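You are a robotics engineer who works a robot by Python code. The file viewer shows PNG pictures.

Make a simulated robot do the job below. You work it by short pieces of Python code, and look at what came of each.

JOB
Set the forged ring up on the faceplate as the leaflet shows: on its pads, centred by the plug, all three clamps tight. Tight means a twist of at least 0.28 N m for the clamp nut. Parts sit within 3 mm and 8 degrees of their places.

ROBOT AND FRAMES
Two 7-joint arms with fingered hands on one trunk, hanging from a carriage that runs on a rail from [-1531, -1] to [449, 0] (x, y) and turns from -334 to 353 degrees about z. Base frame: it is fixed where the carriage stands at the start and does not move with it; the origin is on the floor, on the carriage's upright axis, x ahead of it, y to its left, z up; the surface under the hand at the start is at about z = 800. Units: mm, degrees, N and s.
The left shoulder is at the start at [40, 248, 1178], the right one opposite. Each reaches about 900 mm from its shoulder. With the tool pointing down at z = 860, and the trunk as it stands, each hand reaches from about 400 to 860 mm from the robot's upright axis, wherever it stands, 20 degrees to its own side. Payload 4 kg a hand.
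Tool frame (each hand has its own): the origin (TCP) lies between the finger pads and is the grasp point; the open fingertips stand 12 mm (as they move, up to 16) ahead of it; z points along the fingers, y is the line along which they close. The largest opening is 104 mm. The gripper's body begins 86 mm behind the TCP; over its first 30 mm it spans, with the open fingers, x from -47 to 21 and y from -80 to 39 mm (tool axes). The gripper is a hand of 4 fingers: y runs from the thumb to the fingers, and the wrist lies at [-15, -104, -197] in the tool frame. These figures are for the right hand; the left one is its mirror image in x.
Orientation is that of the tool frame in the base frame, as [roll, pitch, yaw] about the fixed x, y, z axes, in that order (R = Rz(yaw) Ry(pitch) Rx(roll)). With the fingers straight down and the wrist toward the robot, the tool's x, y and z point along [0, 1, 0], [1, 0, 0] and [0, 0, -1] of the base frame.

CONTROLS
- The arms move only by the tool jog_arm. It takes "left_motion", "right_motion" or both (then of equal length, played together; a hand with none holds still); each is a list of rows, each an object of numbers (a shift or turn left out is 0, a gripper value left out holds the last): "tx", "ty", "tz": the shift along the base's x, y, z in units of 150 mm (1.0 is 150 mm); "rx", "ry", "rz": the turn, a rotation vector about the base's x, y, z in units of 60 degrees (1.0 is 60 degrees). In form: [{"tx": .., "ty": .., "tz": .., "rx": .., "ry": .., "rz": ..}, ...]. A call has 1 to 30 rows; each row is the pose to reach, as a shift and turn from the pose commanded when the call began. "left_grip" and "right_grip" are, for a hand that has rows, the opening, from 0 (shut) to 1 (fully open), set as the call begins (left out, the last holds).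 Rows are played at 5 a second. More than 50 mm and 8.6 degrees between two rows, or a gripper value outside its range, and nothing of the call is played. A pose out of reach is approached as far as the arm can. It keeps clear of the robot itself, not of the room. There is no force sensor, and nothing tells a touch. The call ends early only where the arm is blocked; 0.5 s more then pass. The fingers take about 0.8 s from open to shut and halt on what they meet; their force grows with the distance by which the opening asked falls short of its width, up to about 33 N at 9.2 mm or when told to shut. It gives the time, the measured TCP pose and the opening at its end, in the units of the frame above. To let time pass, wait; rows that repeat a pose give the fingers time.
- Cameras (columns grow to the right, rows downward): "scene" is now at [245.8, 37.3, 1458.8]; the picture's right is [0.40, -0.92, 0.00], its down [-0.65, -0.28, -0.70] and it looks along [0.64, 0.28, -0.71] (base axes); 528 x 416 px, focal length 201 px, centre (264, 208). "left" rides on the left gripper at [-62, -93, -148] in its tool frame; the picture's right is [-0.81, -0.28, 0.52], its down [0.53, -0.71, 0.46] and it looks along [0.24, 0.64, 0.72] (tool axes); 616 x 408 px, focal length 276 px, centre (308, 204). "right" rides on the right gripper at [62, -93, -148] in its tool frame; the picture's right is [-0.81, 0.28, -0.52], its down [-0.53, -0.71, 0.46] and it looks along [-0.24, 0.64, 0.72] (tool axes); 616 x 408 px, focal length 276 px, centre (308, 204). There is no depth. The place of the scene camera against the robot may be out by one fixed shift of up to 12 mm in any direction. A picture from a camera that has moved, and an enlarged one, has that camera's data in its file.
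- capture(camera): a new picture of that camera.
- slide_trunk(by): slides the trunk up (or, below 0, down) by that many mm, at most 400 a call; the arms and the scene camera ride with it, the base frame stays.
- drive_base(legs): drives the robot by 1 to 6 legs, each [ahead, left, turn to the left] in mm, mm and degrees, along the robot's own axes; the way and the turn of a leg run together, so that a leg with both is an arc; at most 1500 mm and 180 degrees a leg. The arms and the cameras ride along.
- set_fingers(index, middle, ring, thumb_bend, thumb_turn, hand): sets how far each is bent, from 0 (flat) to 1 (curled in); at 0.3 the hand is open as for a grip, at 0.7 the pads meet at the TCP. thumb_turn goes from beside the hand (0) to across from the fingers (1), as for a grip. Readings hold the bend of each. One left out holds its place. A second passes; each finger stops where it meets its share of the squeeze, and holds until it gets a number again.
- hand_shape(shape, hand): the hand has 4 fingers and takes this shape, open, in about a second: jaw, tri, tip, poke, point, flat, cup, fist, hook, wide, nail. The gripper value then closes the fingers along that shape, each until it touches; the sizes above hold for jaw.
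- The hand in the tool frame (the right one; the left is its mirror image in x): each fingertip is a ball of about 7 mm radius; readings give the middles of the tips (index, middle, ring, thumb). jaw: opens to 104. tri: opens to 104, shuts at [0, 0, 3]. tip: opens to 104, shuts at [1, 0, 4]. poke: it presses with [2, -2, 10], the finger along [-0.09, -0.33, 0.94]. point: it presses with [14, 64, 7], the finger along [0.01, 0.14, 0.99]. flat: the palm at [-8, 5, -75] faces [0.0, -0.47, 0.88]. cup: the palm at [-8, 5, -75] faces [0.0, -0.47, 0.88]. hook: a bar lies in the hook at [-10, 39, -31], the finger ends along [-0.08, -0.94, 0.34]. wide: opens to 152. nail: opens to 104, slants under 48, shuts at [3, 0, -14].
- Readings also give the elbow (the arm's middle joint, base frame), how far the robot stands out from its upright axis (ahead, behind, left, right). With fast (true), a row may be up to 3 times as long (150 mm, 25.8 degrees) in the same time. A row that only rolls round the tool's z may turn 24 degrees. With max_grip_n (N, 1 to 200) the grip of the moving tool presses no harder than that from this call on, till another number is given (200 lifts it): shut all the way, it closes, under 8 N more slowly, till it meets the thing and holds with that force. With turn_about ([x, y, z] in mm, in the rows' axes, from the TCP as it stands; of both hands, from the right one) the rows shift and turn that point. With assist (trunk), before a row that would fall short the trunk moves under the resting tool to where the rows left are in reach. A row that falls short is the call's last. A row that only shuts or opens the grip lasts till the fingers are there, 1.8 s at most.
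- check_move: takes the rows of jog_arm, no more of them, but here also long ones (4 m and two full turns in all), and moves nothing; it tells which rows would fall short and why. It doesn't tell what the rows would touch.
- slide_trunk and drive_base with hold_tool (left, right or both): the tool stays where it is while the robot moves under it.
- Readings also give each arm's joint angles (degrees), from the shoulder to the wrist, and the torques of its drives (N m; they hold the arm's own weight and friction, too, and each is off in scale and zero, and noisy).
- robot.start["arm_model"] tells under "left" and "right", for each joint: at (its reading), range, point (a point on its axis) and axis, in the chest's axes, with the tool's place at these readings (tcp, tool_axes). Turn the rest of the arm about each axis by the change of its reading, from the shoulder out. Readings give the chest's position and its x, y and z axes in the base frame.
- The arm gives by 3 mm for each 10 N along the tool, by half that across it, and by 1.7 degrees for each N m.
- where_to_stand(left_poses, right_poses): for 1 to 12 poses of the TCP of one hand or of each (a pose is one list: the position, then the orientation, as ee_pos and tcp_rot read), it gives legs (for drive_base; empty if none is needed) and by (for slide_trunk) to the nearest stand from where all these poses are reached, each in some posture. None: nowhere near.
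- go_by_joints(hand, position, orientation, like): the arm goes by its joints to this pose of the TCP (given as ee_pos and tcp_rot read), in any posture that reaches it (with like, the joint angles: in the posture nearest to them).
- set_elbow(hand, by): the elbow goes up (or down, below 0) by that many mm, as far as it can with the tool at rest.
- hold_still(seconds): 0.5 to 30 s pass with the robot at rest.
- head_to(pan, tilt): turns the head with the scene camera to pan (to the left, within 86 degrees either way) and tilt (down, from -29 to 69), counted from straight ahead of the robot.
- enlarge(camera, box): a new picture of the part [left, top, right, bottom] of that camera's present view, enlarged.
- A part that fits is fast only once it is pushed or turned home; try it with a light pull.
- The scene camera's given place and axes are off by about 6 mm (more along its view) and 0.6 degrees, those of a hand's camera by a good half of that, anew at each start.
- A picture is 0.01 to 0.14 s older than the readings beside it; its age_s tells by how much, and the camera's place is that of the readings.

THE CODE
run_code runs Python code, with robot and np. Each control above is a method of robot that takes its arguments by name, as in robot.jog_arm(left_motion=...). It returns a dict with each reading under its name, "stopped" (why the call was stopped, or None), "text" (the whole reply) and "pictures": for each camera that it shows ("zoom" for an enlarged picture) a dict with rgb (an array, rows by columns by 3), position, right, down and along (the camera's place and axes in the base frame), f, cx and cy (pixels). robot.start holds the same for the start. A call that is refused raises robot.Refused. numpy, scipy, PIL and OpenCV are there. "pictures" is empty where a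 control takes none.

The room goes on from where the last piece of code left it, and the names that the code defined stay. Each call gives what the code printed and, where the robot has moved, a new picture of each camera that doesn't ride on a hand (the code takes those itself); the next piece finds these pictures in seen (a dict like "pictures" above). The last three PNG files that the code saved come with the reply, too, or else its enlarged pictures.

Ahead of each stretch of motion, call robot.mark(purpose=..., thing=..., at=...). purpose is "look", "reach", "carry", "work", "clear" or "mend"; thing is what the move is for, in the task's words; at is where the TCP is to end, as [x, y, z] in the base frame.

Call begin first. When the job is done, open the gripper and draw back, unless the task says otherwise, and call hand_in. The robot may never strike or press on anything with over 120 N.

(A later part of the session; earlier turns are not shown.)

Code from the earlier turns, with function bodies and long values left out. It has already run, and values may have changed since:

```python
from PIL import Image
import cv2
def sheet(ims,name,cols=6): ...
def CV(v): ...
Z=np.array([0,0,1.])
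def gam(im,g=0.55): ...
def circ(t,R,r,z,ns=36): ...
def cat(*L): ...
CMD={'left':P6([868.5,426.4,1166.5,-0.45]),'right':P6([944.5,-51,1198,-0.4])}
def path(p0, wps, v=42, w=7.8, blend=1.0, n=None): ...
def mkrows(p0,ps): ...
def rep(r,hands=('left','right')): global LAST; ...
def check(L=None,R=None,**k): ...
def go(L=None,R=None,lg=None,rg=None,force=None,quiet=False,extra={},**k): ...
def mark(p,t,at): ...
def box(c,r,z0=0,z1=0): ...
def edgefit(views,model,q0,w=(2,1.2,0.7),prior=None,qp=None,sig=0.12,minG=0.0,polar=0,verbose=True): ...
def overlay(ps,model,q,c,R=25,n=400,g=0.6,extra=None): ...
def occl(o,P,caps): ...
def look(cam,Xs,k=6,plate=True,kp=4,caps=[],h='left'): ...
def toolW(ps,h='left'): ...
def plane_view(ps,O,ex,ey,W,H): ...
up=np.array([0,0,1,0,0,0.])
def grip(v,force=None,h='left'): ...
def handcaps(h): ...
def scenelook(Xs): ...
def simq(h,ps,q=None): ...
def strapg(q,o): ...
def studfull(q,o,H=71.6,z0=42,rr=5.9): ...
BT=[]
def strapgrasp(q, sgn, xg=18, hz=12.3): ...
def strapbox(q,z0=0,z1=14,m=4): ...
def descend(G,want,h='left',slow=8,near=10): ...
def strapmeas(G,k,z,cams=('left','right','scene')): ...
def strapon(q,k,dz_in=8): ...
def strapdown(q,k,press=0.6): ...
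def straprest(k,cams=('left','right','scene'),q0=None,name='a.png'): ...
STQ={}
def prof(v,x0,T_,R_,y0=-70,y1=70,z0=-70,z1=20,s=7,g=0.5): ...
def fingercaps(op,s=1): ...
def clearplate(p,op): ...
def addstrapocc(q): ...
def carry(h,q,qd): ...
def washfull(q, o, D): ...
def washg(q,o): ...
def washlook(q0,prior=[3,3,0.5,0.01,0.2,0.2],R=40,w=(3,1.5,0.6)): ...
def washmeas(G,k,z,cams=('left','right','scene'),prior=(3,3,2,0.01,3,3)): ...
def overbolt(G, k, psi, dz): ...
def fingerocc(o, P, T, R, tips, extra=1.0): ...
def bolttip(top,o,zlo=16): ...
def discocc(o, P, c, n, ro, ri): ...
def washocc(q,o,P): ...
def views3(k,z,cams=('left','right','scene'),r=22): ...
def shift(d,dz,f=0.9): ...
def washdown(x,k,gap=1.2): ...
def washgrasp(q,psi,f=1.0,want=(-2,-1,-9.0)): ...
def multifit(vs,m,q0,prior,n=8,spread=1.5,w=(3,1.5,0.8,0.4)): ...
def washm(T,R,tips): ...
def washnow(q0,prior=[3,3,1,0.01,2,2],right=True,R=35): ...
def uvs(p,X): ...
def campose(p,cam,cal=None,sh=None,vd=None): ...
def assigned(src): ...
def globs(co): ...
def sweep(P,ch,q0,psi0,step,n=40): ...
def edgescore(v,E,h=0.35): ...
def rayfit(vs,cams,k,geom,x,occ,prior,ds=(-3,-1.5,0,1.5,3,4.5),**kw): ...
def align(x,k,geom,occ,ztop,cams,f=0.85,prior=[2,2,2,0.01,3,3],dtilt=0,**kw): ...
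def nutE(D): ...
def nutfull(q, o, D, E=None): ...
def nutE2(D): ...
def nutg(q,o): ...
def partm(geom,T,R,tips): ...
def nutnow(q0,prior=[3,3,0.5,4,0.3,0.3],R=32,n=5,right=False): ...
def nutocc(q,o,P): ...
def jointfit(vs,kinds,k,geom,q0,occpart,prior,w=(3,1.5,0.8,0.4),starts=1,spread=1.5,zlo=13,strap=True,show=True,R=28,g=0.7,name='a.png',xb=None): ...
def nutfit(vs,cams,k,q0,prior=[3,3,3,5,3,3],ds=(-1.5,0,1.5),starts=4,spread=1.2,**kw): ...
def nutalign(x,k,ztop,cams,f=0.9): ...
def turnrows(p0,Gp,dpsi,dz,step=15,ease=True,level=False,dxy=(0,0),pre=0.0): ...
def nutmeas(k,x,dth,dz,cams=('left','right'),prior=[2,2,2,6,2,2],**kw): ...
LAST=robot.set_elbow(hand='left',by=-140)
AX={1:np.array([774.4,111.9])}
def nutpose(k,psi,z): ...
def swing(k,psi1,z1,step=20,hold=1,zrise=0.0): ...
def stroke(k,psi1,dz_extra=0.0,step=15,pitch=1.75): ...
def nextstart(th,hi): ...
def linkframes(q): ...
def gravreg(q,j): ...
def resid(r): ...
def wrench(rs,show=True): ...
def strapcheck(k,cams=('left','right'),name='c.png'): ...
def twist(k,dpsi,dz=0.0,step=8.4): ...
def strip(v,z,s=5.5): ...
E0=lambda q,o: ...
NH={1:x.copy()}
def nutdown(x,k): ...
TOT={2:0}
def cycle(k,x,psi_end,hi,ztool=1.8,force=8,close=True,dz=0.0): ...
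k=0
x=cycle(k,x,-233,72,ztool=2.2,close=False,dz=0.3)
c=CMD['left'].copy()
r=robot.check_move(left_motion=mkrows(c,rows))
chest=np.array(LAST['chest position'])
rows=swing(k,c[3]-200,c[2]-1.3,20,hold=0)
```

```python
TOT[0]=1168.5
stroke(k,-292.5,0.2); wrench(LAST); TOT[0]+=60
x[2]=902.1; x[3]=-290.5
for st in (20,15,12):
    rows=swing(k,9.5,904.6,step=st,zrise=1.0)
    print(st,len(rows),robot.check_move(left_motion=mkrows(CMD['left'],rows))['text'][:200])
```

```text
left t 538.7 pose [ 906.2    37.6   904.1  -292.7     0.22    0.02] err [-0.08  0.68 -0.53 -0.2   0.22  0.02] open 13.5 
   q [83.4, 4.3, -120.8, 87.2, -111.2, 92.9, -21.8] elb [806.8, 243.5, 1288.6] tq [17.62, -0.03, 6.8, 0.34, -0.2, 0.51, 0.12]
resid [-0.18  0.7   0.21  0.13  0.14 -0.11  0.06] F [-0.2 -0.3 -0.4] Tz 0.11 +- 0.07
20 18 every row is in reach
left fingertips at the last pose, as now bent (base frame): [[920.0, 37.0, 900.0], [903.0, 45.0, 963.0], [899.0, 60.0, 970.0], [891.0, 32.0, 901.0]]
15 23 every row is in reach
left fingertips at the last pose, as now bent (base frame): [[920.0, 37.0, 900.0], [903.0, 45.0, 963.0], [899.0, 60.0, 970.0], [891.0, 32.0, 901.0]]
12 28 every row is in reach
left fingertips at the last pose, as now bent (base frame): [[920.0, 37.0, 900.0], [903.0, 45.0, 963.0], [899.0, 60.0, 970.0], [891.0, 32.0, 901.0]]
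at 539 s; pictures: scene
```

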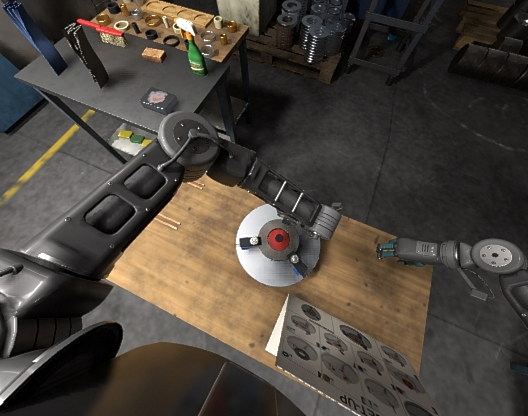

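```python
go(L=swing(k,9.5,904.6,step=16,zrise=3.0),lg=34/104)
STQ[k]=strapcheck(k)
x=nutmeas(k,x,300,0)
```

```text
left t 545.5 pose [908.1  37.5 904.1   9.8   0.   -0. ] err [ 1.21  1.33 -0.5   0.3   0.   -0.  ] open 33.2 
   q [81.3, 21.6, -119.9, 107.4, 33.1, -75.1, 117.5] elb [789.3, 341.6, 1276.5] tq [16.04, -0.26, 7.32, 1.83, -0.45, -0.39, 0.06]
r 88.33 side 0.85 z 40.00 dth 2.0 lean_r 0.0 lean_t 0.0
cost 0.44
[(-1.87, [0.1, 0.6, -6.0]), (-1.86, [0.1, 0.6, -6.0]), (-1.86, [0.2, 0.6, -5.9]), (-1.83, [0.4, 0.8, -5.8])]
score -1.87 cost 0.59 part [908.61  38.11 901.47  12.43   0.4   -1.45] bolt [908.52  37.56] offs [-0.1  0.3 -0.1 -0.   0.1 -0.2] part-bolt [ 0.1   0.56 -5.9 ] sd [0.08 0.11 0.12]
in tool [0.56 0.49 3.36] dth 2.9 [[-0.3, 24.1, 4.3], [8.6, -3.9, -47.5], [24.9, -7.1, -56.4], [0.7, -25.2, 2.8]]
at 546 s; pictures: scene, c.png, a.png
```

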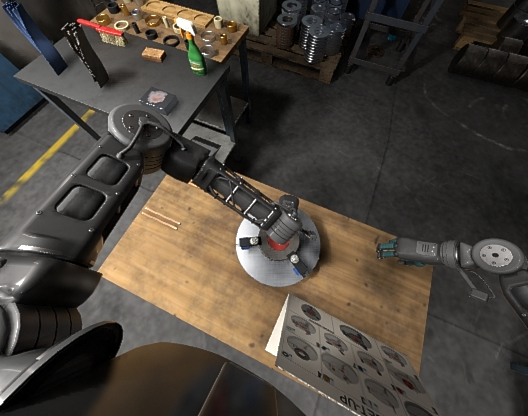

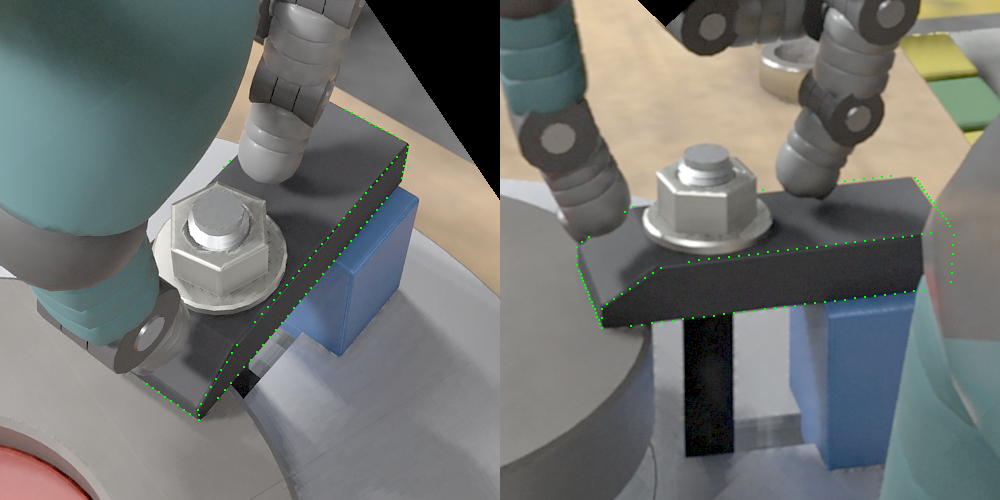

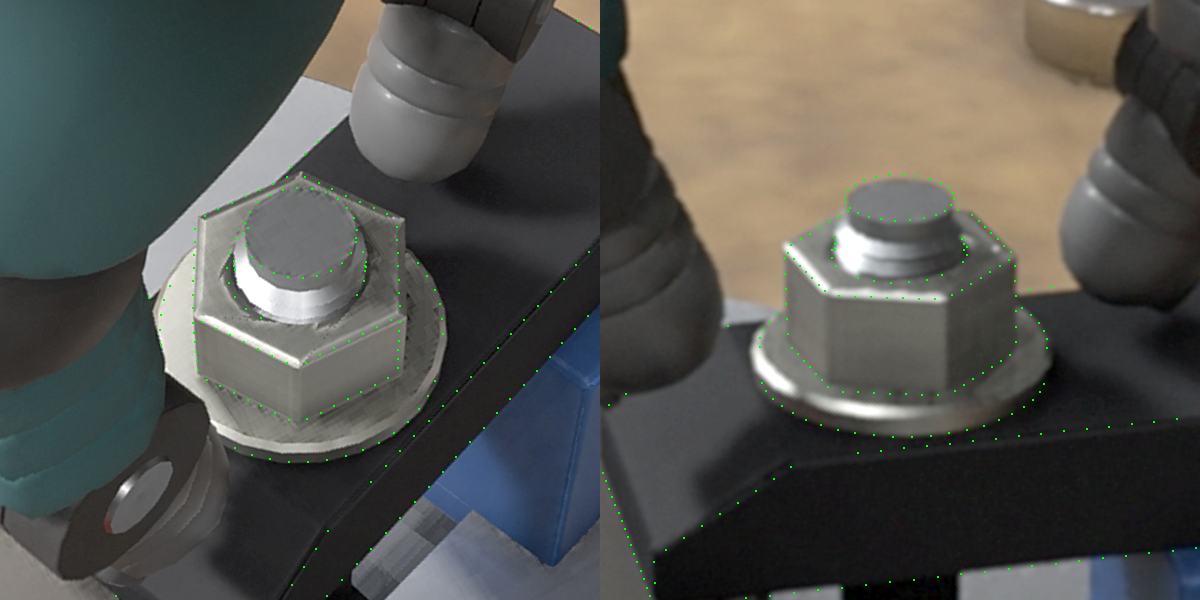

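```python
NH[0]=x.copy(); BT[0][:2]=x[:2]
vr2=look('right',np.vstack([box(b,18,-20,3) for b in BT]),6,h='right',kp=4,caps=handcaps('left'))
def stackm(x,o):
    A=nutg(np.r_[x[:4],0,0],o); top=np.r_[x[:2],x[4]]
    c=circ(top,np.eye(3),5.05,0,24); wq=np.r_[x[5:8],0,0,0]; Wm=washg(wq,o); far=np.linalg.norm(Wm[0][:,:2]-wq[:2],axis=1)>10
    okA=A[3]&occl(o,A[0],[(top-Z*5.5,top-Z*4,6.0)])
    return cat((A[0],A[1],A[2],okA),(c[0],c[1],c[2],np.ones(24,bool)),(Wm[0],Wm[1],Wm[2],Wm[3]&far&nutocc(np.r_[x[:4],0,0],o,Wm[0])))
ims=[]
for k_ in range(3):
    n=NH[k_]
    y=edgefit([vr2],stackm,np.r_[n[:2],901.5,n[3],907.3,n[:2],892.0],w=(1.2,0.8,0.4),prior=[1,0.15,1,4,1,1,0.5,1],verbose=False)
    print(k_,y.round(2),'tip-nut',round(y[4]-y[2],2),'nut-washer',round(y[2]-y[7],2))
    ims.append(overlay(vr2,stackm,y,y[:3]-Z*3,17,520,0.7))
sheet(ims,'a.png',3)
```

```text
plate right [817.23  35.87 837.04   0.25   0.16  -0.11] cost 0.36 sd [0.09 0.24 0.2  0.05 0.05 0.04] n 270
0 [908.65  38.1  901.03  11.41 906.5  908.76  38.07 891.94] tip-nut 5.47 nut-washer 9.09
1 [ 775.63  112.64  901.42 -108.94  907.73  775.79  112.61  892.02] tip-nut 6.31 nut-washer 9.4
2 [ 775.66  -38.92  901.05 -216.79  907.24  775.49  -38.99  892.05] tip-nut 6.19 nut-washer 9.0
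at 546 s; pictures: a.png
```

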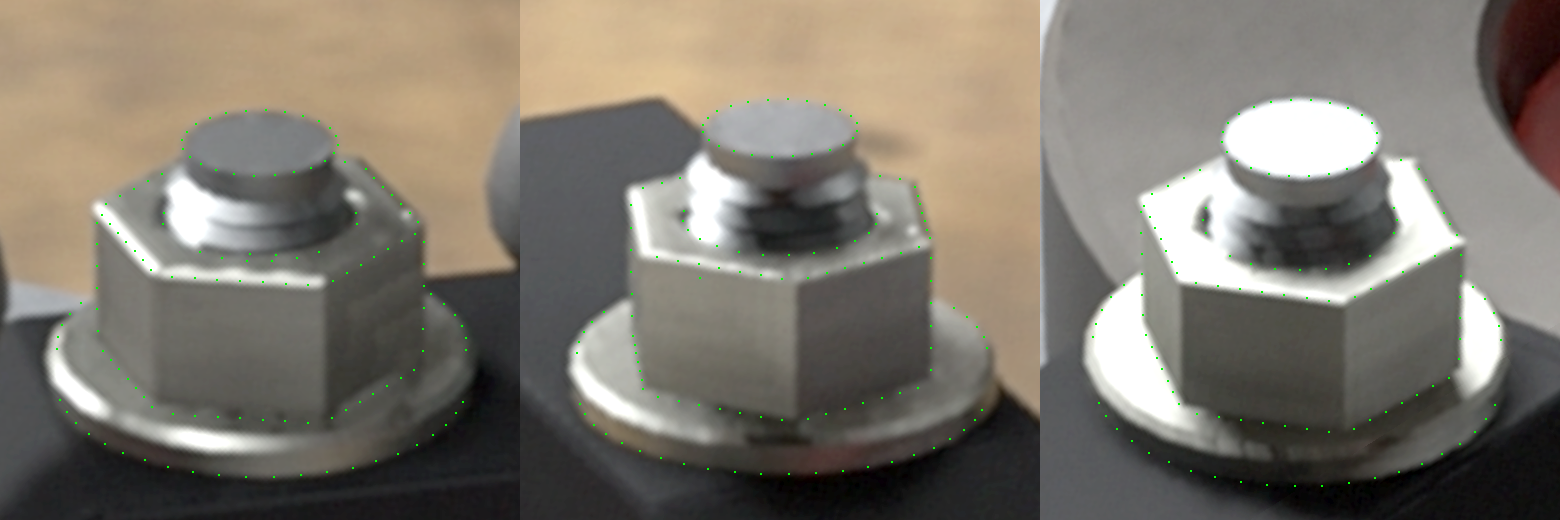

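```python
LAST=robot.set_elbow(hand='left',by=-160); rep(LAST,('left',))
c=CMD['left'].copy()
go(L=np.array([c-up*0.5]),lg=0,force=12)
print(LAST['left_opening'],LAST['left_fingertips'])
```

```text
left t 547.3 pose [908.   37.9 905.7   9.3  -0.    0. ] err [ 1.11  1.73  1.1  -0.2  -0.    0.  ] open 33.2 
   q [41.8, 27.5, -78.0, 107.1, 9.5, -87.1, 85.6] elb [690.0, 368.4, 1120.2] tq [13.89, -0.77, 5.89, 5.21, -0.62, 0.13, 0.11]
left t 548.8 pose [908.2  37.4 902.7   9.3  -0.    0. ] err [ 1.31  1.23 -1.4  -0.2  -0.    0.  ] open 13.0 
   q [41.8, 27.5, -78.1, 107.0, 9.5, -87.0, 85.7] elb [690.0, 368.4, 1120.2] tq [13.4, -0.97, 6.2, 5.01, -0.59, 0.14, 0.1]
13.0 [[-0.6, 13.3, 3.9], [8.3, -4.7, -53.2], [24.7, -6.8, -61.0], [-0.4, -16.0, 2.7]]
at 549 s; pictures: scene
```

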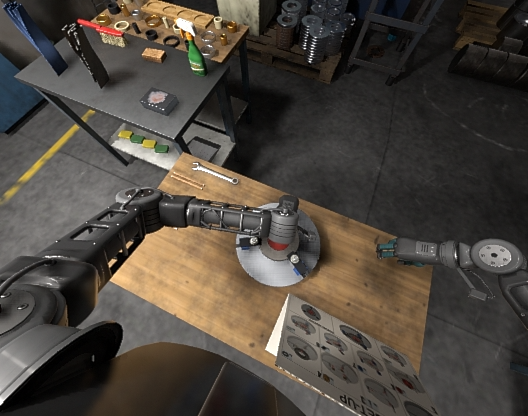

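```python
import inspect
mark('work','clamp nut (run down by hand)',CMD['left'])
x0=NH[0].copy(); p0=CMD['left'][3]
stroke(0,9.5-216,0.9)
w=wrench(LAST)
TOT[0]+=216
x=x0.copy(); x[3]=CMD['left'][3]+1.5; x[2]=901.2
y=nutmeas(0,x,0,0)
print(y.round(2))
```

```text
left t 552.5 pose [ 906.3    34.2   904.6  -206.3     0.09    0.18] err [ 1.29 -2.25  0.65  0.2   0.09  0.18] open 13.3 
   q [71.0, 3.4, -101.7, 56.2, 99.0, -101.5, -150.8] elb [789.7, 233.6, 1231.1] tq [18.5, -0.03, 4.93, 0.58, -0.07, -0.63, 0.04]
resid [-0.68  1.92 -0.85 -0.33 -0.33 -0.04 -0.02] F [ 0.3  1.7 -2.1] Tz -0.05 +- 0.06
[(-2.08, [-0.2, 0.2, -5.9]), (-2.08, [-0.1, 0.2, -5.8]), (-2.08, [-0.1, 0.2, -5.9]), (-2.08, [-0.9, 0.0, -7.2])]
score -2.08 cost 0.62 part [ 908.12   38.28  901.53 -198.26    0.18    0.21] bolt [908.27  38.11] offs [ 0.  -0.9  0.8  0.2 -0.  -0.2] part-bolt [-0.15  0.17 -5.84] sd [0.12 0.09 0.11]
in tool [-0.39 -1.98  1.78] dth 8.2 [[-2.2, 8.8, 3.2], [7.9, -2.8, -59.1], [24.7, -4.4, -66.6], [-2.1, -12.7, 1.4]]
[ 908.12   38.28  901.53 -198.26    0.18    0.21  908.27   38.11    0.02   -0.95    0.8     0.19   -0.03   -0.19  906.98   38.36]
at 553 s; pictures: scene, a.png
```

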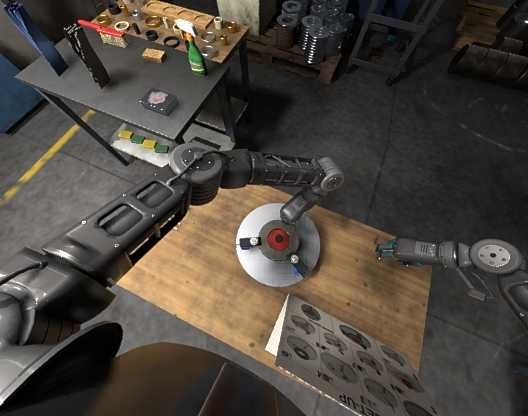

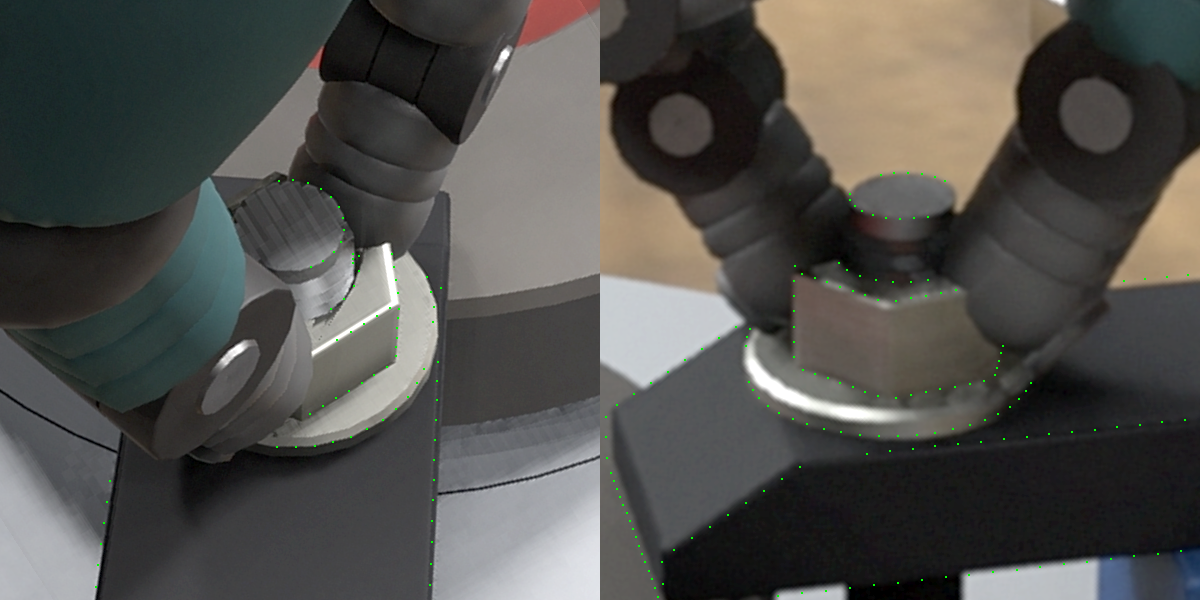

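```python
NH[0]=y.copy(); TOT[0]=1437
```

```text
at 553 s; pictures: none, as the robot has not moved
```

```python
Xs=np.array([[997,yy,805] for yy in range(295,545,20)],float)
vR=look('right',Xs,k=6,h='right')
vS=scenelook(Xs)
def spv(ps,z=806,s=0.25):
    return gam(plane_view(ps,[1040,550,z],[0,-s,0],[-s,0,0],int(270/s),int(85/s)),0.7)
sheet([spv(vR),spv(vS),spv(CV('l1'))],'a.png',1)
chest=np.array(LAST['chest']) if 'chest' in LAST else chest
print([k for k in LAST.keys()])
```

```text
plate right [817.22  35.77 836.93   0.23   0.17  -0.09] cost 0.37 sd [0.09 0.24 0.19 0.05 0.04 0.04] n 275
plate scene [819.93  35.94 833.44   0.18   0.01   0.04] cost 0.17 sd [0.19 0.14 0.44 0.09 0.14 0.13] n 125
['stopped', 'text', 'time_s', 'left_ee_pos', 'left_tcp_rot', 'left_opening', 'left_shape', 'left_bend', 'left_fingertips', 'left_joint angles', 'left_joint torques', 'left_elbow', 'right_ee_pos', 'right_tcp_rot', 'right_opening', 'right_shape', 'right_bend', 'right_fingertips', 'right_joint angles', 'right_joint torques', 'right_elbow', "left joints allow a turn about the tool's z of", 'trunk travel left (down, up)', 'robot x, y, heading', 'stands out', 'chest position', 'chest axes', 'head pan, tilt', 'pictures']
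at 553 s; pictures: a.png
```

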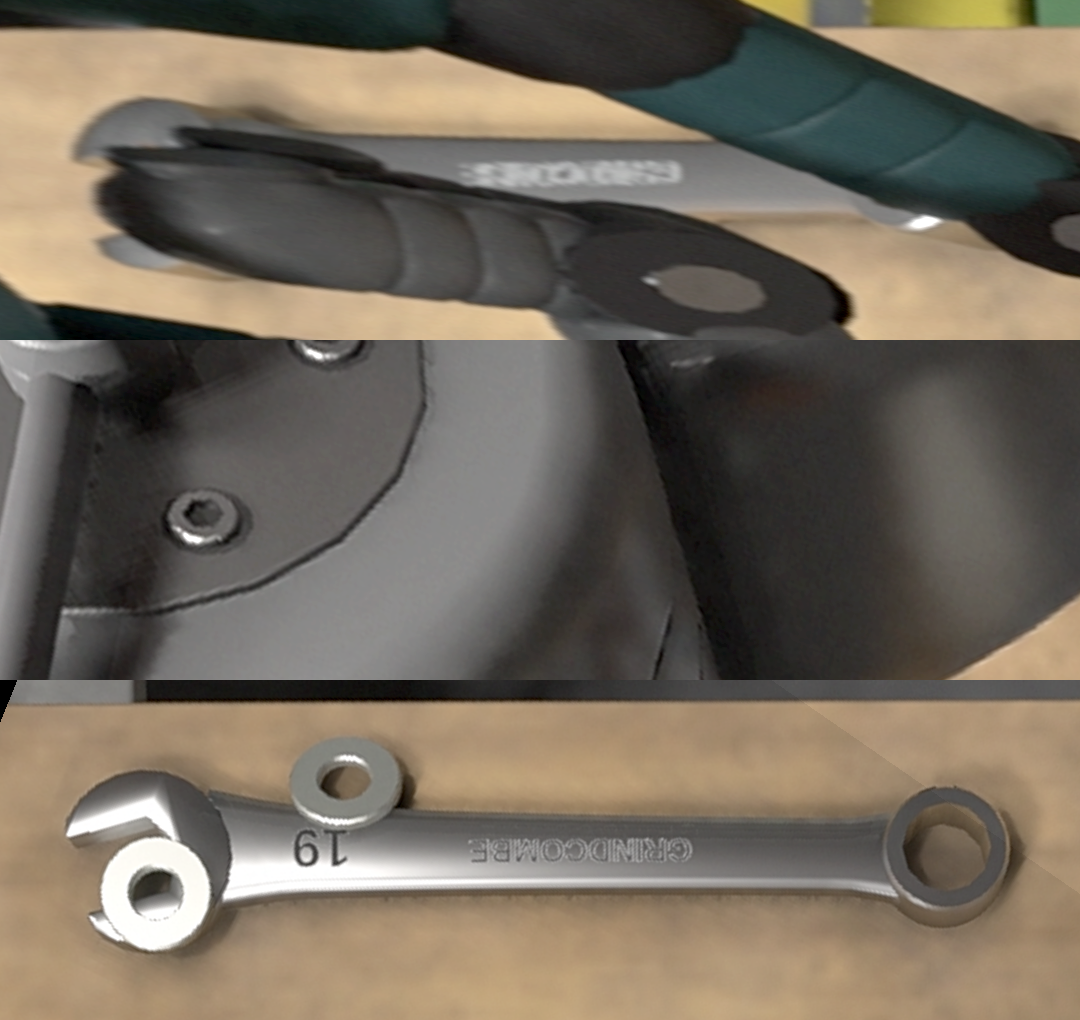

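```python
print(LAST['chest position'],chest)
c=CMD['left'].copy()
wps=[(c+np.array([0,0,32,0,0,0]),16),[940,200,960,-110,0,0],[997,422,900,0,0,0],([997,422,850,0,0,0],25)]
ps=path(c,wps,w=8.4)
print(len(ps))
np.set_printoptions(linewidth=200,suppress=True,precision=1)
print(np.c_[ps[:,:4],simq('left',ps)])
r=check(L=ps)
np.set_printoptions(precision=2)
```

```text
[442.2, 1.0, 1342.0] [ 442.    -0.5 1341.4]
31
[[ 905.    36.4  908.1 -206.5   71.5    3.2 -101.6   56.8   99.  -102.  -150.7    0.   788.8  235.7 1232.2]
 [ 905.    36.4  919.7 -206.5   72.5    4.  -101.1   58.6   99.6 -102.8 -149.7    0.   790.8  240.2 1237.7]
 [ 905.7   39.9  932.1 -204.4   73.4    5.6 -100.1   60.6  100.8 -103.3 -147.3    0.   792.7  249.2 1243. ]
 [ 907.9   50.1  937.9 -198.5   73.5    8.3  -98.8   62.1  102.6 -102.5 -142.9    0.   792.6  264.9 1244.4]
 [ 910.9   64.1  940.  -190.2   73.1   11.9  -97.2   63.6  104.7 -100.7 -137.4    0.   790.6  285.1 1243.7]
 [ 913.9   78.1  942.1 -181.9   72.7   15.6  -95.8   65.2  106.7  -98.5 -131.9    0.   787.3  305.9 1243.2]
 [ 916.9   92.2  944.1 -173.6   72.3   19.4  -94.4   67.   108.5  -96.  -126.4    0.   782.4  326.9 1243. ]
 [ 919.9  106.2  946.2 -165.3   71.8   23.3  -93.1   69.   110.1  -93.2 -121.1    0.   776.1  348.  1243.1]
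 [ 922.9  120.2  948.3 -157.1   71.4   27.2  -91.9   71.1  111.5  -90.1 -115.8    0.   768.4  368.8 1243.6]
 [ 925.9  134.3  950.3 -148.8   70.8   31.1  -90.9   73.3  112.7  -86.7 -110.6    0.   759.2  389.1 1244.5]
 [ 928.9  148.3  952.4 -140.5   70.3   35.   -89.9   75.6  113.7  -83.1 -105.4    0.   748.8  408.8 1245.9]
 [ 931.9  162.3  954.5 -132.2   69.8   38.9  -89.1   78.   114.5  -79.2 -100.2    0.   737.2  427.5 1247.8]
 [ 934.9  176.4  956.5 -123.9   69.2   42.7  -88.4   80.4  115.1  -75.1  -94.9    0.   724.7  445.3 1250.2]
 [ 938.   190.5  958.4 -115.7   68.7   46.4  -87.9   82.8  115.4  -70.8  -89.6    0.   711.4  461.7 1253.1]
 [ 941.5  205.6  957.7 -107.4   68.    50.   -87.6   84.8  115.4  -66.3  -84.4    0.   697.8  476.4 1255.7]
 [ 945.6  222.   954.1  -99.1   67.2   53.2  -87.5   86.3  115.2  -61.6  -79.5    0.   684.4  489.1 1257.7]
 [ 949.9  238.7  949.5  -90.8   66.4   56.2  -87.6   87.7  114.7  -56.7  -74.4    0.   671.3  500.2 1259.9]
 [ 954.2  255.4  945.   -82.6   65.7   58.9  -87.9   88.9  113.8  -51.7  -68.8    0.   658.9  509.8 1262.5]
 [ 958.5  272.1  940.5  -74.3   65.1   61.4  -88.5   90.1  112.3  -46.8  -62.6    0.   647.5  518.1 1265.5]
 [ 962.8  288.8  936.   -66.    64.8   63.7  -89.4   91.1  110.1  -41.8  -55.6    0.   637.2  525.  1268.8]
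 [ 967.1  305.5  931.5  -57.7   64.8   65.6  -90.7   92.   106.9  -37.1  -47.4    0.   628.3  530.7 1272.2]
 [ 971.4  322.2  927.   -49.4   65.1   67.3  -92.2   92.8  102.1  -32.7  -37.5    0.   620.9  535.1 1275.5]
 [ 975.7  338.9  922.4  -41.2   65.4   68.5  -93.7   93.4   95.3  -29.   -25.5    0.   615.1  538.5 1278.3]
 [ 980.   355.7  917.9  -32.9   65.4   69.5  -94.7   93.7   86.1  -26.4  -11.1    0.   610.4  540.9 1279.7]
 [ 984.3  372.4  913.4  -24.6   64.3   70.1  -94.2   93.8   75.1  -25.5    4.8    0.   606.5  542.4 1278.9]
 [ 988.5  389.1  908.9  -16.3   62.2   70.4  -92.5   93.6   64.   -26.3   20.6    0.   603.4  543.1 1275.9]
 [ 992.8  405.8  904.4   -8.    59.9   70.3  -90.3   93.    54.4  -28.4   34.8    0.   601.6  542.8 1271.8]
 [ 995.9  417.9  894.3   -2.1   57.7   69.4  -88.8   91.5   48.2  -29.9   44.3    0.   603.2  540.6 1265.5]
 [ 997.   422.   874.6    0.    55.6   67.5  -88.5   88.8   44.7  -29.    48.5    0.   608.   535.9 1255.9]
 [ 997.   422.   856.5    0.    54.    65.8  -88.6   86.2   43.   -27.3   49.8    0.   612.7  531.  1247.1]
 [ 997.   422.   850.     0.    53.4   65.1  -88.7   85.3   42.4  -26.6   50.2    0.   614.4  529.2 1243.9]]
{'left': 31} every row is in reach
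left fingertips at the last pose, as now bent (base frame): [[1006.0, 420.0, 846.0], [994.0, 430.0, 908.0], [993.0, 447.0, 915.0], [984.0, 420.0, 847.0]]
at 553 s; pictures: scene
```

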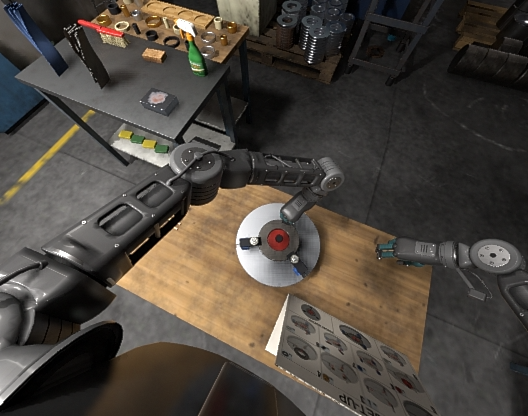

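```python
c=CMD['left'].copy()
mark('clear','clamp nut',c+np.array([0,0,32,0,0,0]))
grip(32/104,200)
wps=[(c+np.array([0,0,32,0,0,0]),18),[940,200,955,-110,0,0],[997,422,890,0,0,0],([997,422,858,0,0,0],28)]
ps=path(c,wps,w=8.5); print(len(ps))
mark('reach','spanner',[997,422,794])
go(L=ps)
LAST=robot.hand_shape(shape='nail',hand='left'); print(LAST['left_fingertips'],LAST['left_joint angles'])
vL=look('left',Xs,k=5,plate=False)
sheet([spv(vL)],'a.png',1)
```

```text
left t 554.0 pose [ 905.3    37.3   902.9  -206.4     0.09    0.18] err [ 0.29  0.85 -1.05  0.1   0.09  0.18] open 33.8 
   q [70.9, 3.5, -101.7, 56.3, 98.9, -101.4, -150.9] elb [789.5, 234.8, 1230.4] tq [19.37, -1.71, 5.91, 0.76, 0.3, -0.63, 0.0]
[[-0.9, 22.6, 4.5], [8.8, -3.2, -46.6], [24.8, -7.2, -55.9], [0.1, -25.3, 3.4]]
30
left t 560.3 pose [996.6 422.7 859.7  -0.1  -0.2   0. ] err [-0.4  0.7  1.7 -0.1 -0.2  0. ] open 33.8 
   q [55.1, 66.6, -90.5, 86.7, 42.7, -26.5, 51.1] elb [615.1, 532.6, 1254.5] tq [12.28, 7.44, 7.37, 0.9, -0.17, 0.52, 0.05]
[[-0.3, 59.2, 2.0], [8.8, -3.2, -46.6], [25.6, -6.4, -54.9], [-0.5, -59.1, 1.9]] [55.1, 66.7, -90.5, 86.8, 42.5, -26.6, 51.2]
at 561 s; pictures: scene, a.png
```

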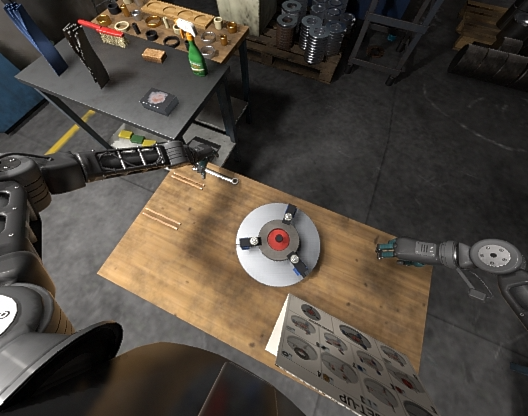

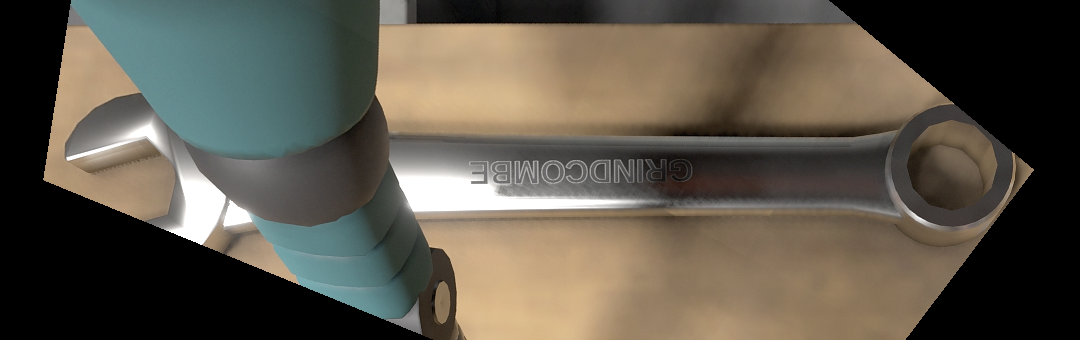

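```python
Xs2=np.array([[xx,yy,805] for yy in range(290,550,20) for xx in (972,997,1022)],float)
try:
    vL=look('left',Xs2,k=6,plate=True)
except Exception as e:
    print('noplate',e); vL=look('left',Xs2,k=6,plate=False)
vS=scenelook(Xs2)
vR=look('right',Xs2,k=6,h='right')
SP0=dict(L=vL,S=vS,R=vR)
print(vL[0]['position'],vS[0]['position'],vR[0]['position'],toolW(vL)[0])
sheet([spv(vL,807),spv(vS,807),spv(vR,807)],'a.png',1)
Image.fromarray(np.asarray(robot.capture(camera='left')['pictures']['left']['rgb'],np.uint8)).save('b.png')
```

```text
plate left [819.36  35.47 836.13   0.2   -0.    -0.  ] cost 0.0 sd [1.2  1.2  1.2  0.15 0.15 0.15] n 0
plate scene [819.88  36.14 833.41   0.18   0.02   0.07] cost 0.17 sd [0.18 0.14 0.44 0.09 0.14 0.13] n 144
plate right [817.23  35.75 837.08   0.24   0.17  -0.08] cost 0.38 sd [0.09 0.24 0.19 0.05 0.04 0.04] n 275
[ 902.92  364.11 1009.99] [ 650.44   22.3  1591.51] [ 826.31 -393.35 1110.93] [997.75 423.62 857.91]
at 561 s; pictures: a.png, b.png
```

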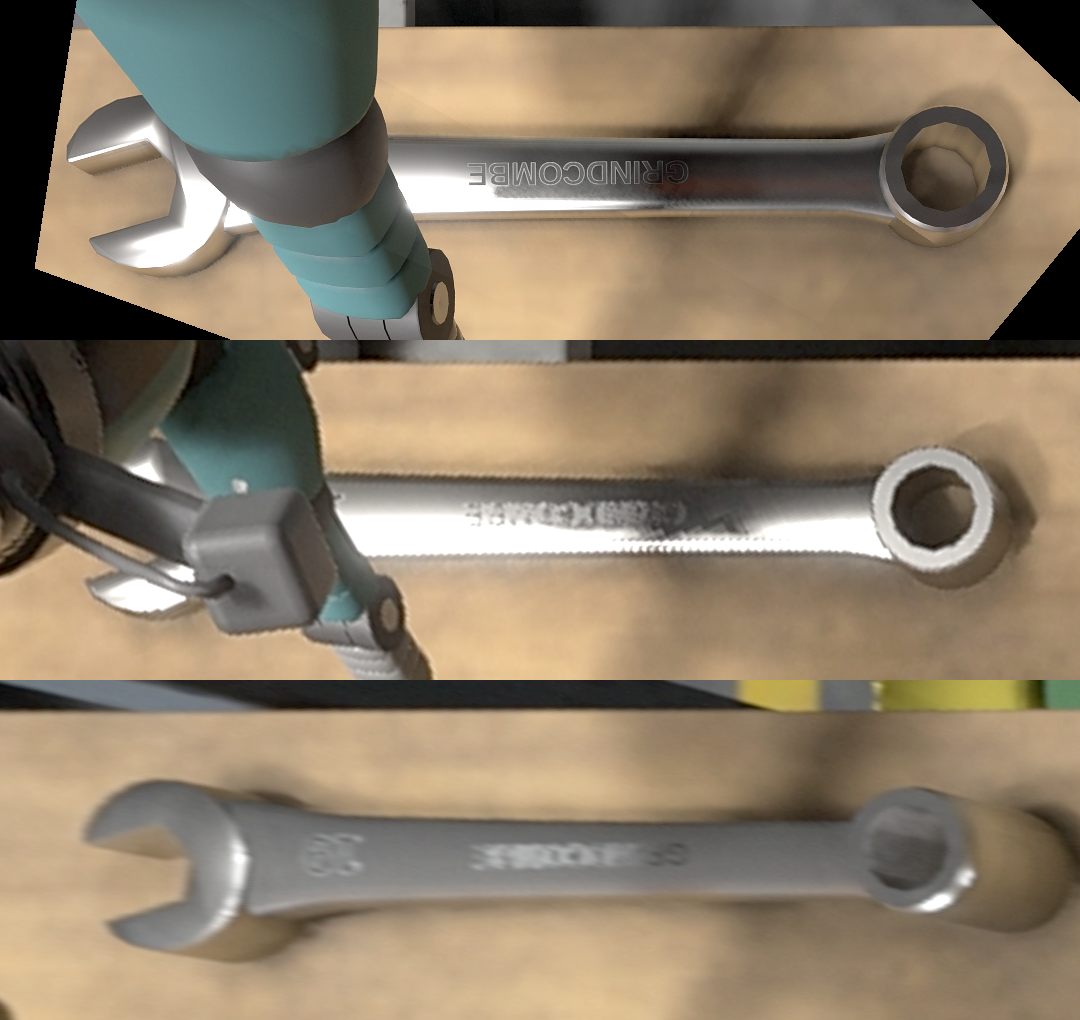

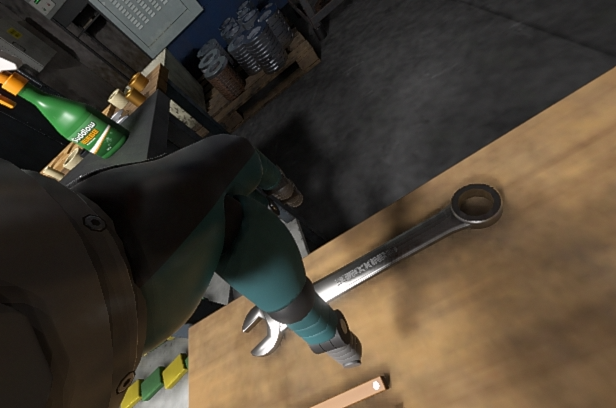

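```python
def uvL(x):
    x=np.atleast_2d(np.array(x,float))-[-62,-93.7,-148.2]
    zc_=x@[0.2436,0.6428,0.7263];return np.c_[308+276*(x@[-0.8098,-0.2775,0.5171])/zc_,204+276*(x@[0.5339,-0.7141,0.4529])/zc_]
im=np.asarray(robot.capture(camera='left')['pictures']['left']['rgb'],np.uint8).copy()
im=cv2.resize(gam(im,0.6),None,fx=2,fy=2,interpolation=cv2.INTER_CUBIC)
for s,col in((1,(255,0,0)),(-1,(0,255,0))):
    for cx,R in((92*s,22),(-108*s,15.5)):
        pts=[[cx+R*np.cos(a),-1.5+R*np.sin(a),-8] for a in np.linspace(0,6.28,30)]
        for u,v in uvL(pts): cv2.circle(im,(int(2*u),int(2*v)),2,col,-1)
for u,v in uvL([[x,yy,-8] for x in range(-70,71,5) for yy in(-11,8)]): cv2.circle(im,(int(2*u),int(2*v)),1,(255,255,0),-1)
Image.fromarray(im).save('a.png')
```

```text
at 561 s; pictures: a.png
```

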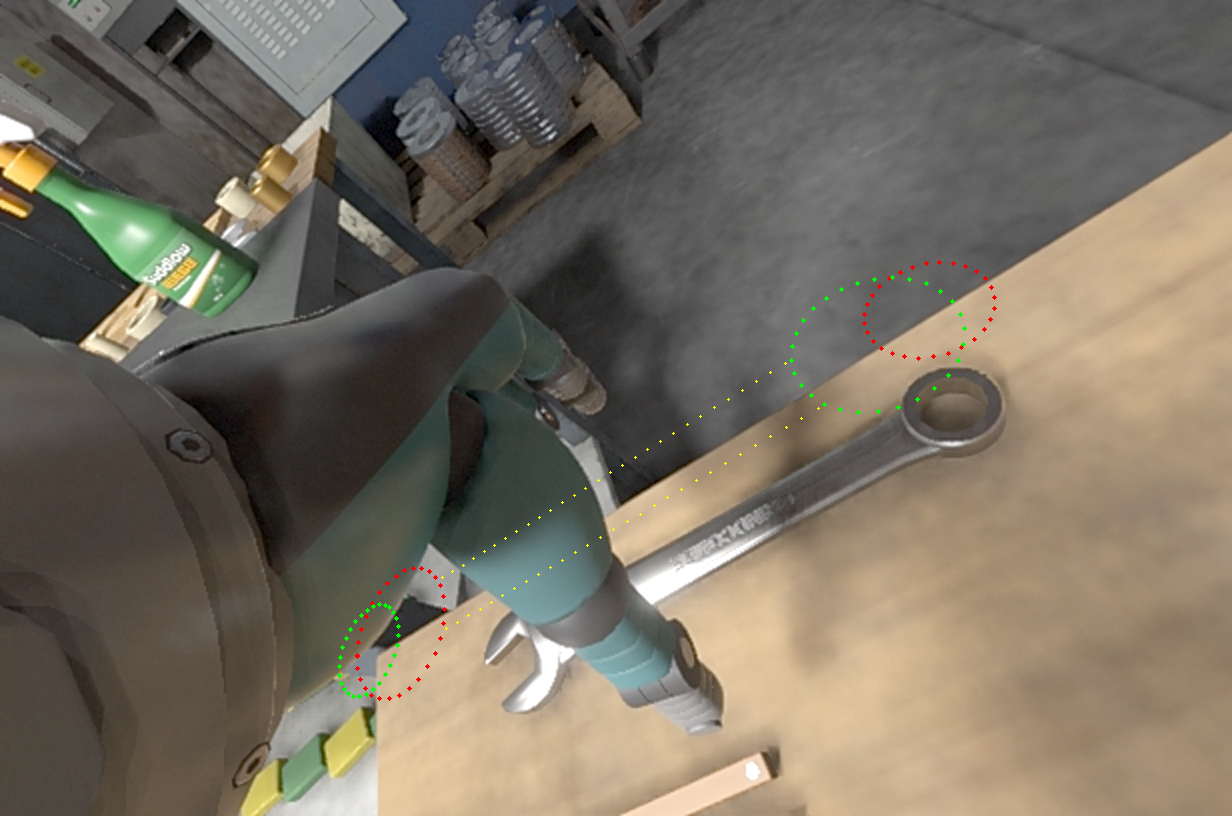

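```python
vL=look('left',Xs2,k=6,plate=False); SP0['L']=vL
def grid(im,x0,y0,s,st=5):
    im=im.copy();H,W=im.shape[:2]
    for yy in range(int(np.ceil((y0-W*s)/st))*st,int(y0)+1,st):
        i=int(round((y0-yy)/s)); cv2.line(im,(i,0),(i,8),(255,255,0),1); 
        if yy%10==0: cv2.putText(im,str(yy),(i-12,22),0,0.4,(255,255,0),1)
    for xx in range(int(np.ceil((x0-H*s)/st))*st,int(x0)+1,st):
        j=int(round((x0-xx)/s)); cv2.line(im,(0,j),(8,j),(255,255,0),1)
        if xx%10==0: cv2.putText(im,str(xx),(10,j+4),0,0.4,(255,255,0),1)
    return im
s=0.1
ims=[grid(gam(plane_view(ps,[1025,540,806.8],[0,-s,0],[-s,0,0],600,600),0.7),1025,540,s) for ps in (vL,CV('l1'),vR)]
ims+=[grid(gam(plane_view(ps,[1027,345,810.3],[0,-s,0],[-s,0,0],600,600),0.7),1027,345,s) for ps in (vL,CV('l1'),vR)]
sheet(ims,'a.png',3)
```

```text
at 561 s; pictures: a.png
```

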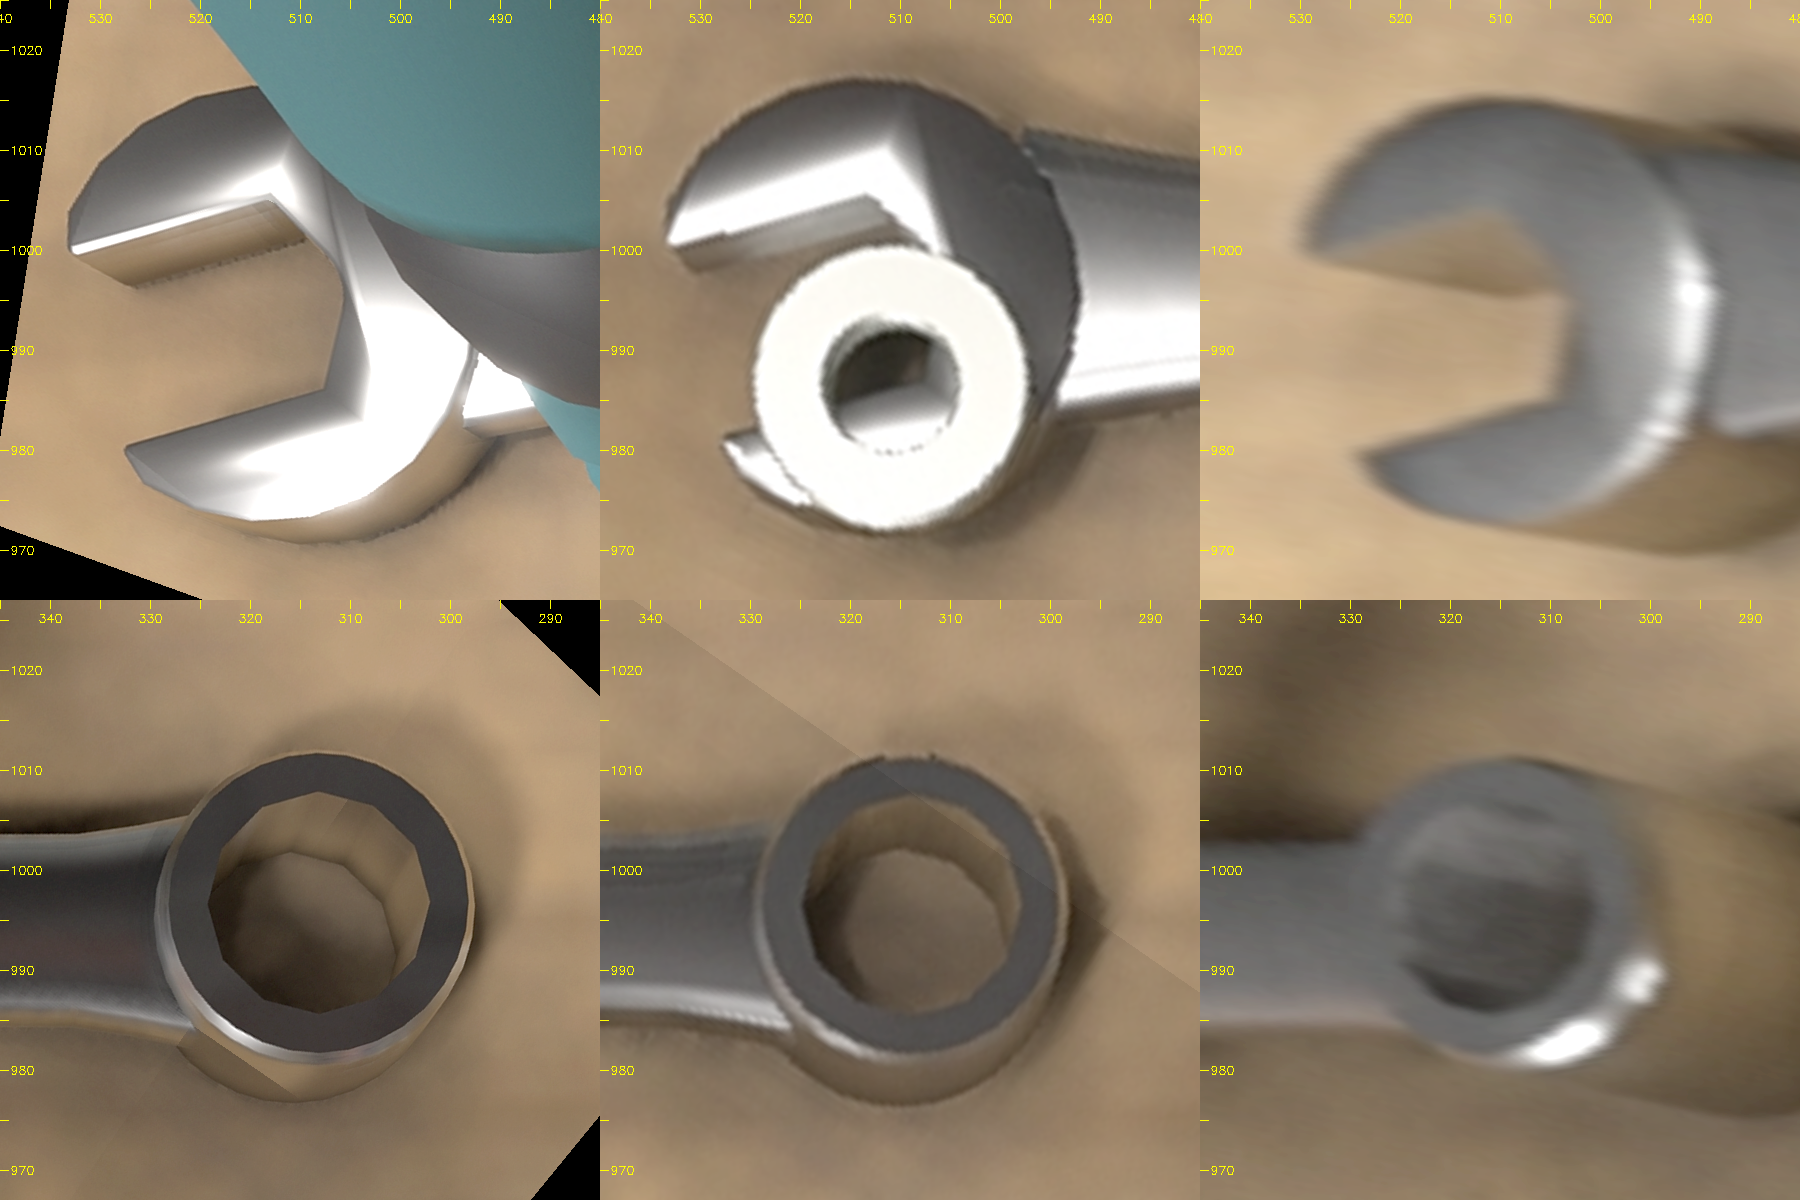

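```python
T_,R_=toolW(vL); print(T_,LAST['left_ee_pos'],CMD['left'])
SPHOME=dict(head=np.array([994.7,514.1]),ring=np.array([996.8,313.2]))
want=np.array([995.8+0.7,422+1.8])
d=want-T_[:2]; print(d)
t=CMD['left'].copy(); t[:2]+=d; t[2]=794.0; t[3]=0.6
a=t.copy(); a[2]=806
go(L=[(a,22),(t,6)],lg=30/104,force=200)
print(LAST['left_fingertips']); wrench(LAST)
vL=look('left',np.array([[xx,yy,805] for yy in range(290,550,20) for xx in (972,997,1022)],float),k=5,plate=False)
print(toolW(vL)[0])
sheet([spv(vL,806.5),overlay(vL,None,None,[996,422,806],R=35,n=340)],'a.png',1)
```

```text
[997.25 422.52 858.81] [996.4, 422.6, 859.9] [997. 422. 858.   0.   0.   0.]
[-0.75  1.28]
left t 563.1 pose [995.7 423.2 794.    0.4  -0.1  -0. ] err [-0.55 -0.08  0.   -0.2  -0.1  -0.  ] open 29.1 
   q [50.3, 59.7, -91.8, 76.3, 35.7, -20.4, 57.6] elb [632.7, 509.7, 1221.4] tq [13.42, 7.46, 6.92, 0.8, -0.18, 0.37, 0.04]
[[-1.8, 20.8, -14.7], [8.8, -3.2, -46.6], [25.6, -6.4, -54.9], [-1.8, -22.1, -15.3]]
resid [ 0.45  0.07  0.32  0.07 -0.08 -0.02 -0.02] F [-0.   0.2  0.8] Tz -0.02 +- 0.07
[996.56 423.99 794.46]
at 563 s; pictures: scene, a.png
```

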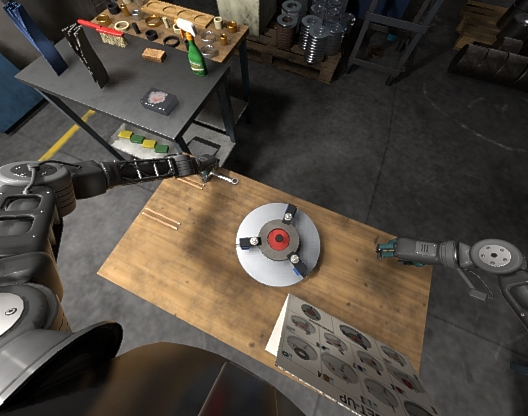

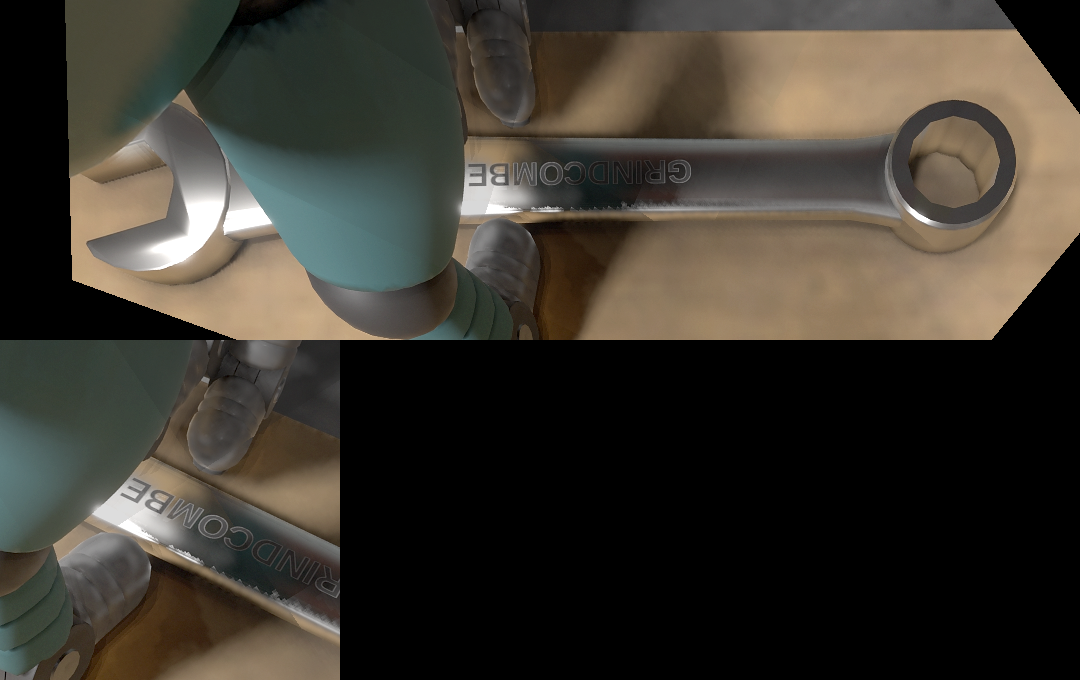

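```python
SP0['L2']=vL
t=CMD['left'].copy(); t[2]=792.4; t[0]+=0.3
go(L=np.array([t])); wrench(LAST)
grip(0,6); wrench(LAST)
grip(0,18); wrench(LAST)
SPGRIP=CMD['left'].copy()
XS3=np.array([[xx,yy,805] for yy in range(290,550,20) for xx in (972,997,1022)],float)
vL=look('left',XS3,k=5,plate=False)
print(toolW(vL)[0])
sheet([spv(vL,806.5),overlay(vL,None,None,[996,422,806],R=25,n=500)],'a.png',1)
```

```text
left t 563.7 pose [995.7 423.9 792.2   0.4  -0.1  -0.1] err [-0.85  0.62 -0.2  -0.2  -0.1  -0.1 ] open 29.5 
   q [50.2, 59.6, -91.7, 76.1, 35.6, -20.2, 57.7] elb [630.0, 510.4, 1219.8] tq [12.55, 6.84, 6.38, 0.29, -0.09, 0.26, -0.04]
resid [-0.43 -0.56 -0.21 -0.44  0.01 -0.13 -0.1 ] F [ 1.   0.3 -2.1] Tz -0.05 +- 0.07
left t 564.4 pose [995.8 424.  792.2   0.4  -0.1  -0.1] err [-0.75  0.72 -0.2  -0.2  -0.1  -0.1 ] open 19.3 
   q [50.2, 59.6, -91.7, 76.0, 35.6, -20.2, 57.6] elb [630.0, 510.4, 1219.8] tq [12.45, 7.32, 5.59, 0.79, 0.04, 0.19, -0.03]
[[-2.8, 14.9, -13.7], [8.8, -3.2, -46.6], [25.6, -6.4, -54.9], [-3.1, -17.9, -15.0]]
resid [-0.53 -0.09 -1.    0.07  0.14 -0.2  -0.09] F [-1.8 -0.  -0.2] Tz -0.05 +- 0.07
left t 565.1 pose [994.8 423.8 792.2   0.4  -0.1  -0. ] err [-1.75  0.52 -0.2  -0.2  -0.1  -0.  ] open 15.4 
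   q [50.2, 59.6, -91.8, 76.1, 35.7, -20.3, 57.6] elb [630.0, 510.4, 1219.8] tq [12.99, 6.98, 6.05, 0.75, -0.1, 0.2, -0.02]
[[-3.4, 12.9, -14.6], [9.0, -4.4, -52.4], [24.6, -6.6, -60.8], [-2.2, -15.7, -16.2]]
resid [ 0.02 -0.42 -0.53  0.03  0.   -0.19 -0.08] F [-0.5  0.2 -0.6] Tz -0.04 +- 0.07
[995.87 424.   791.61]
at 565 s; pictures: scene, a.png
```

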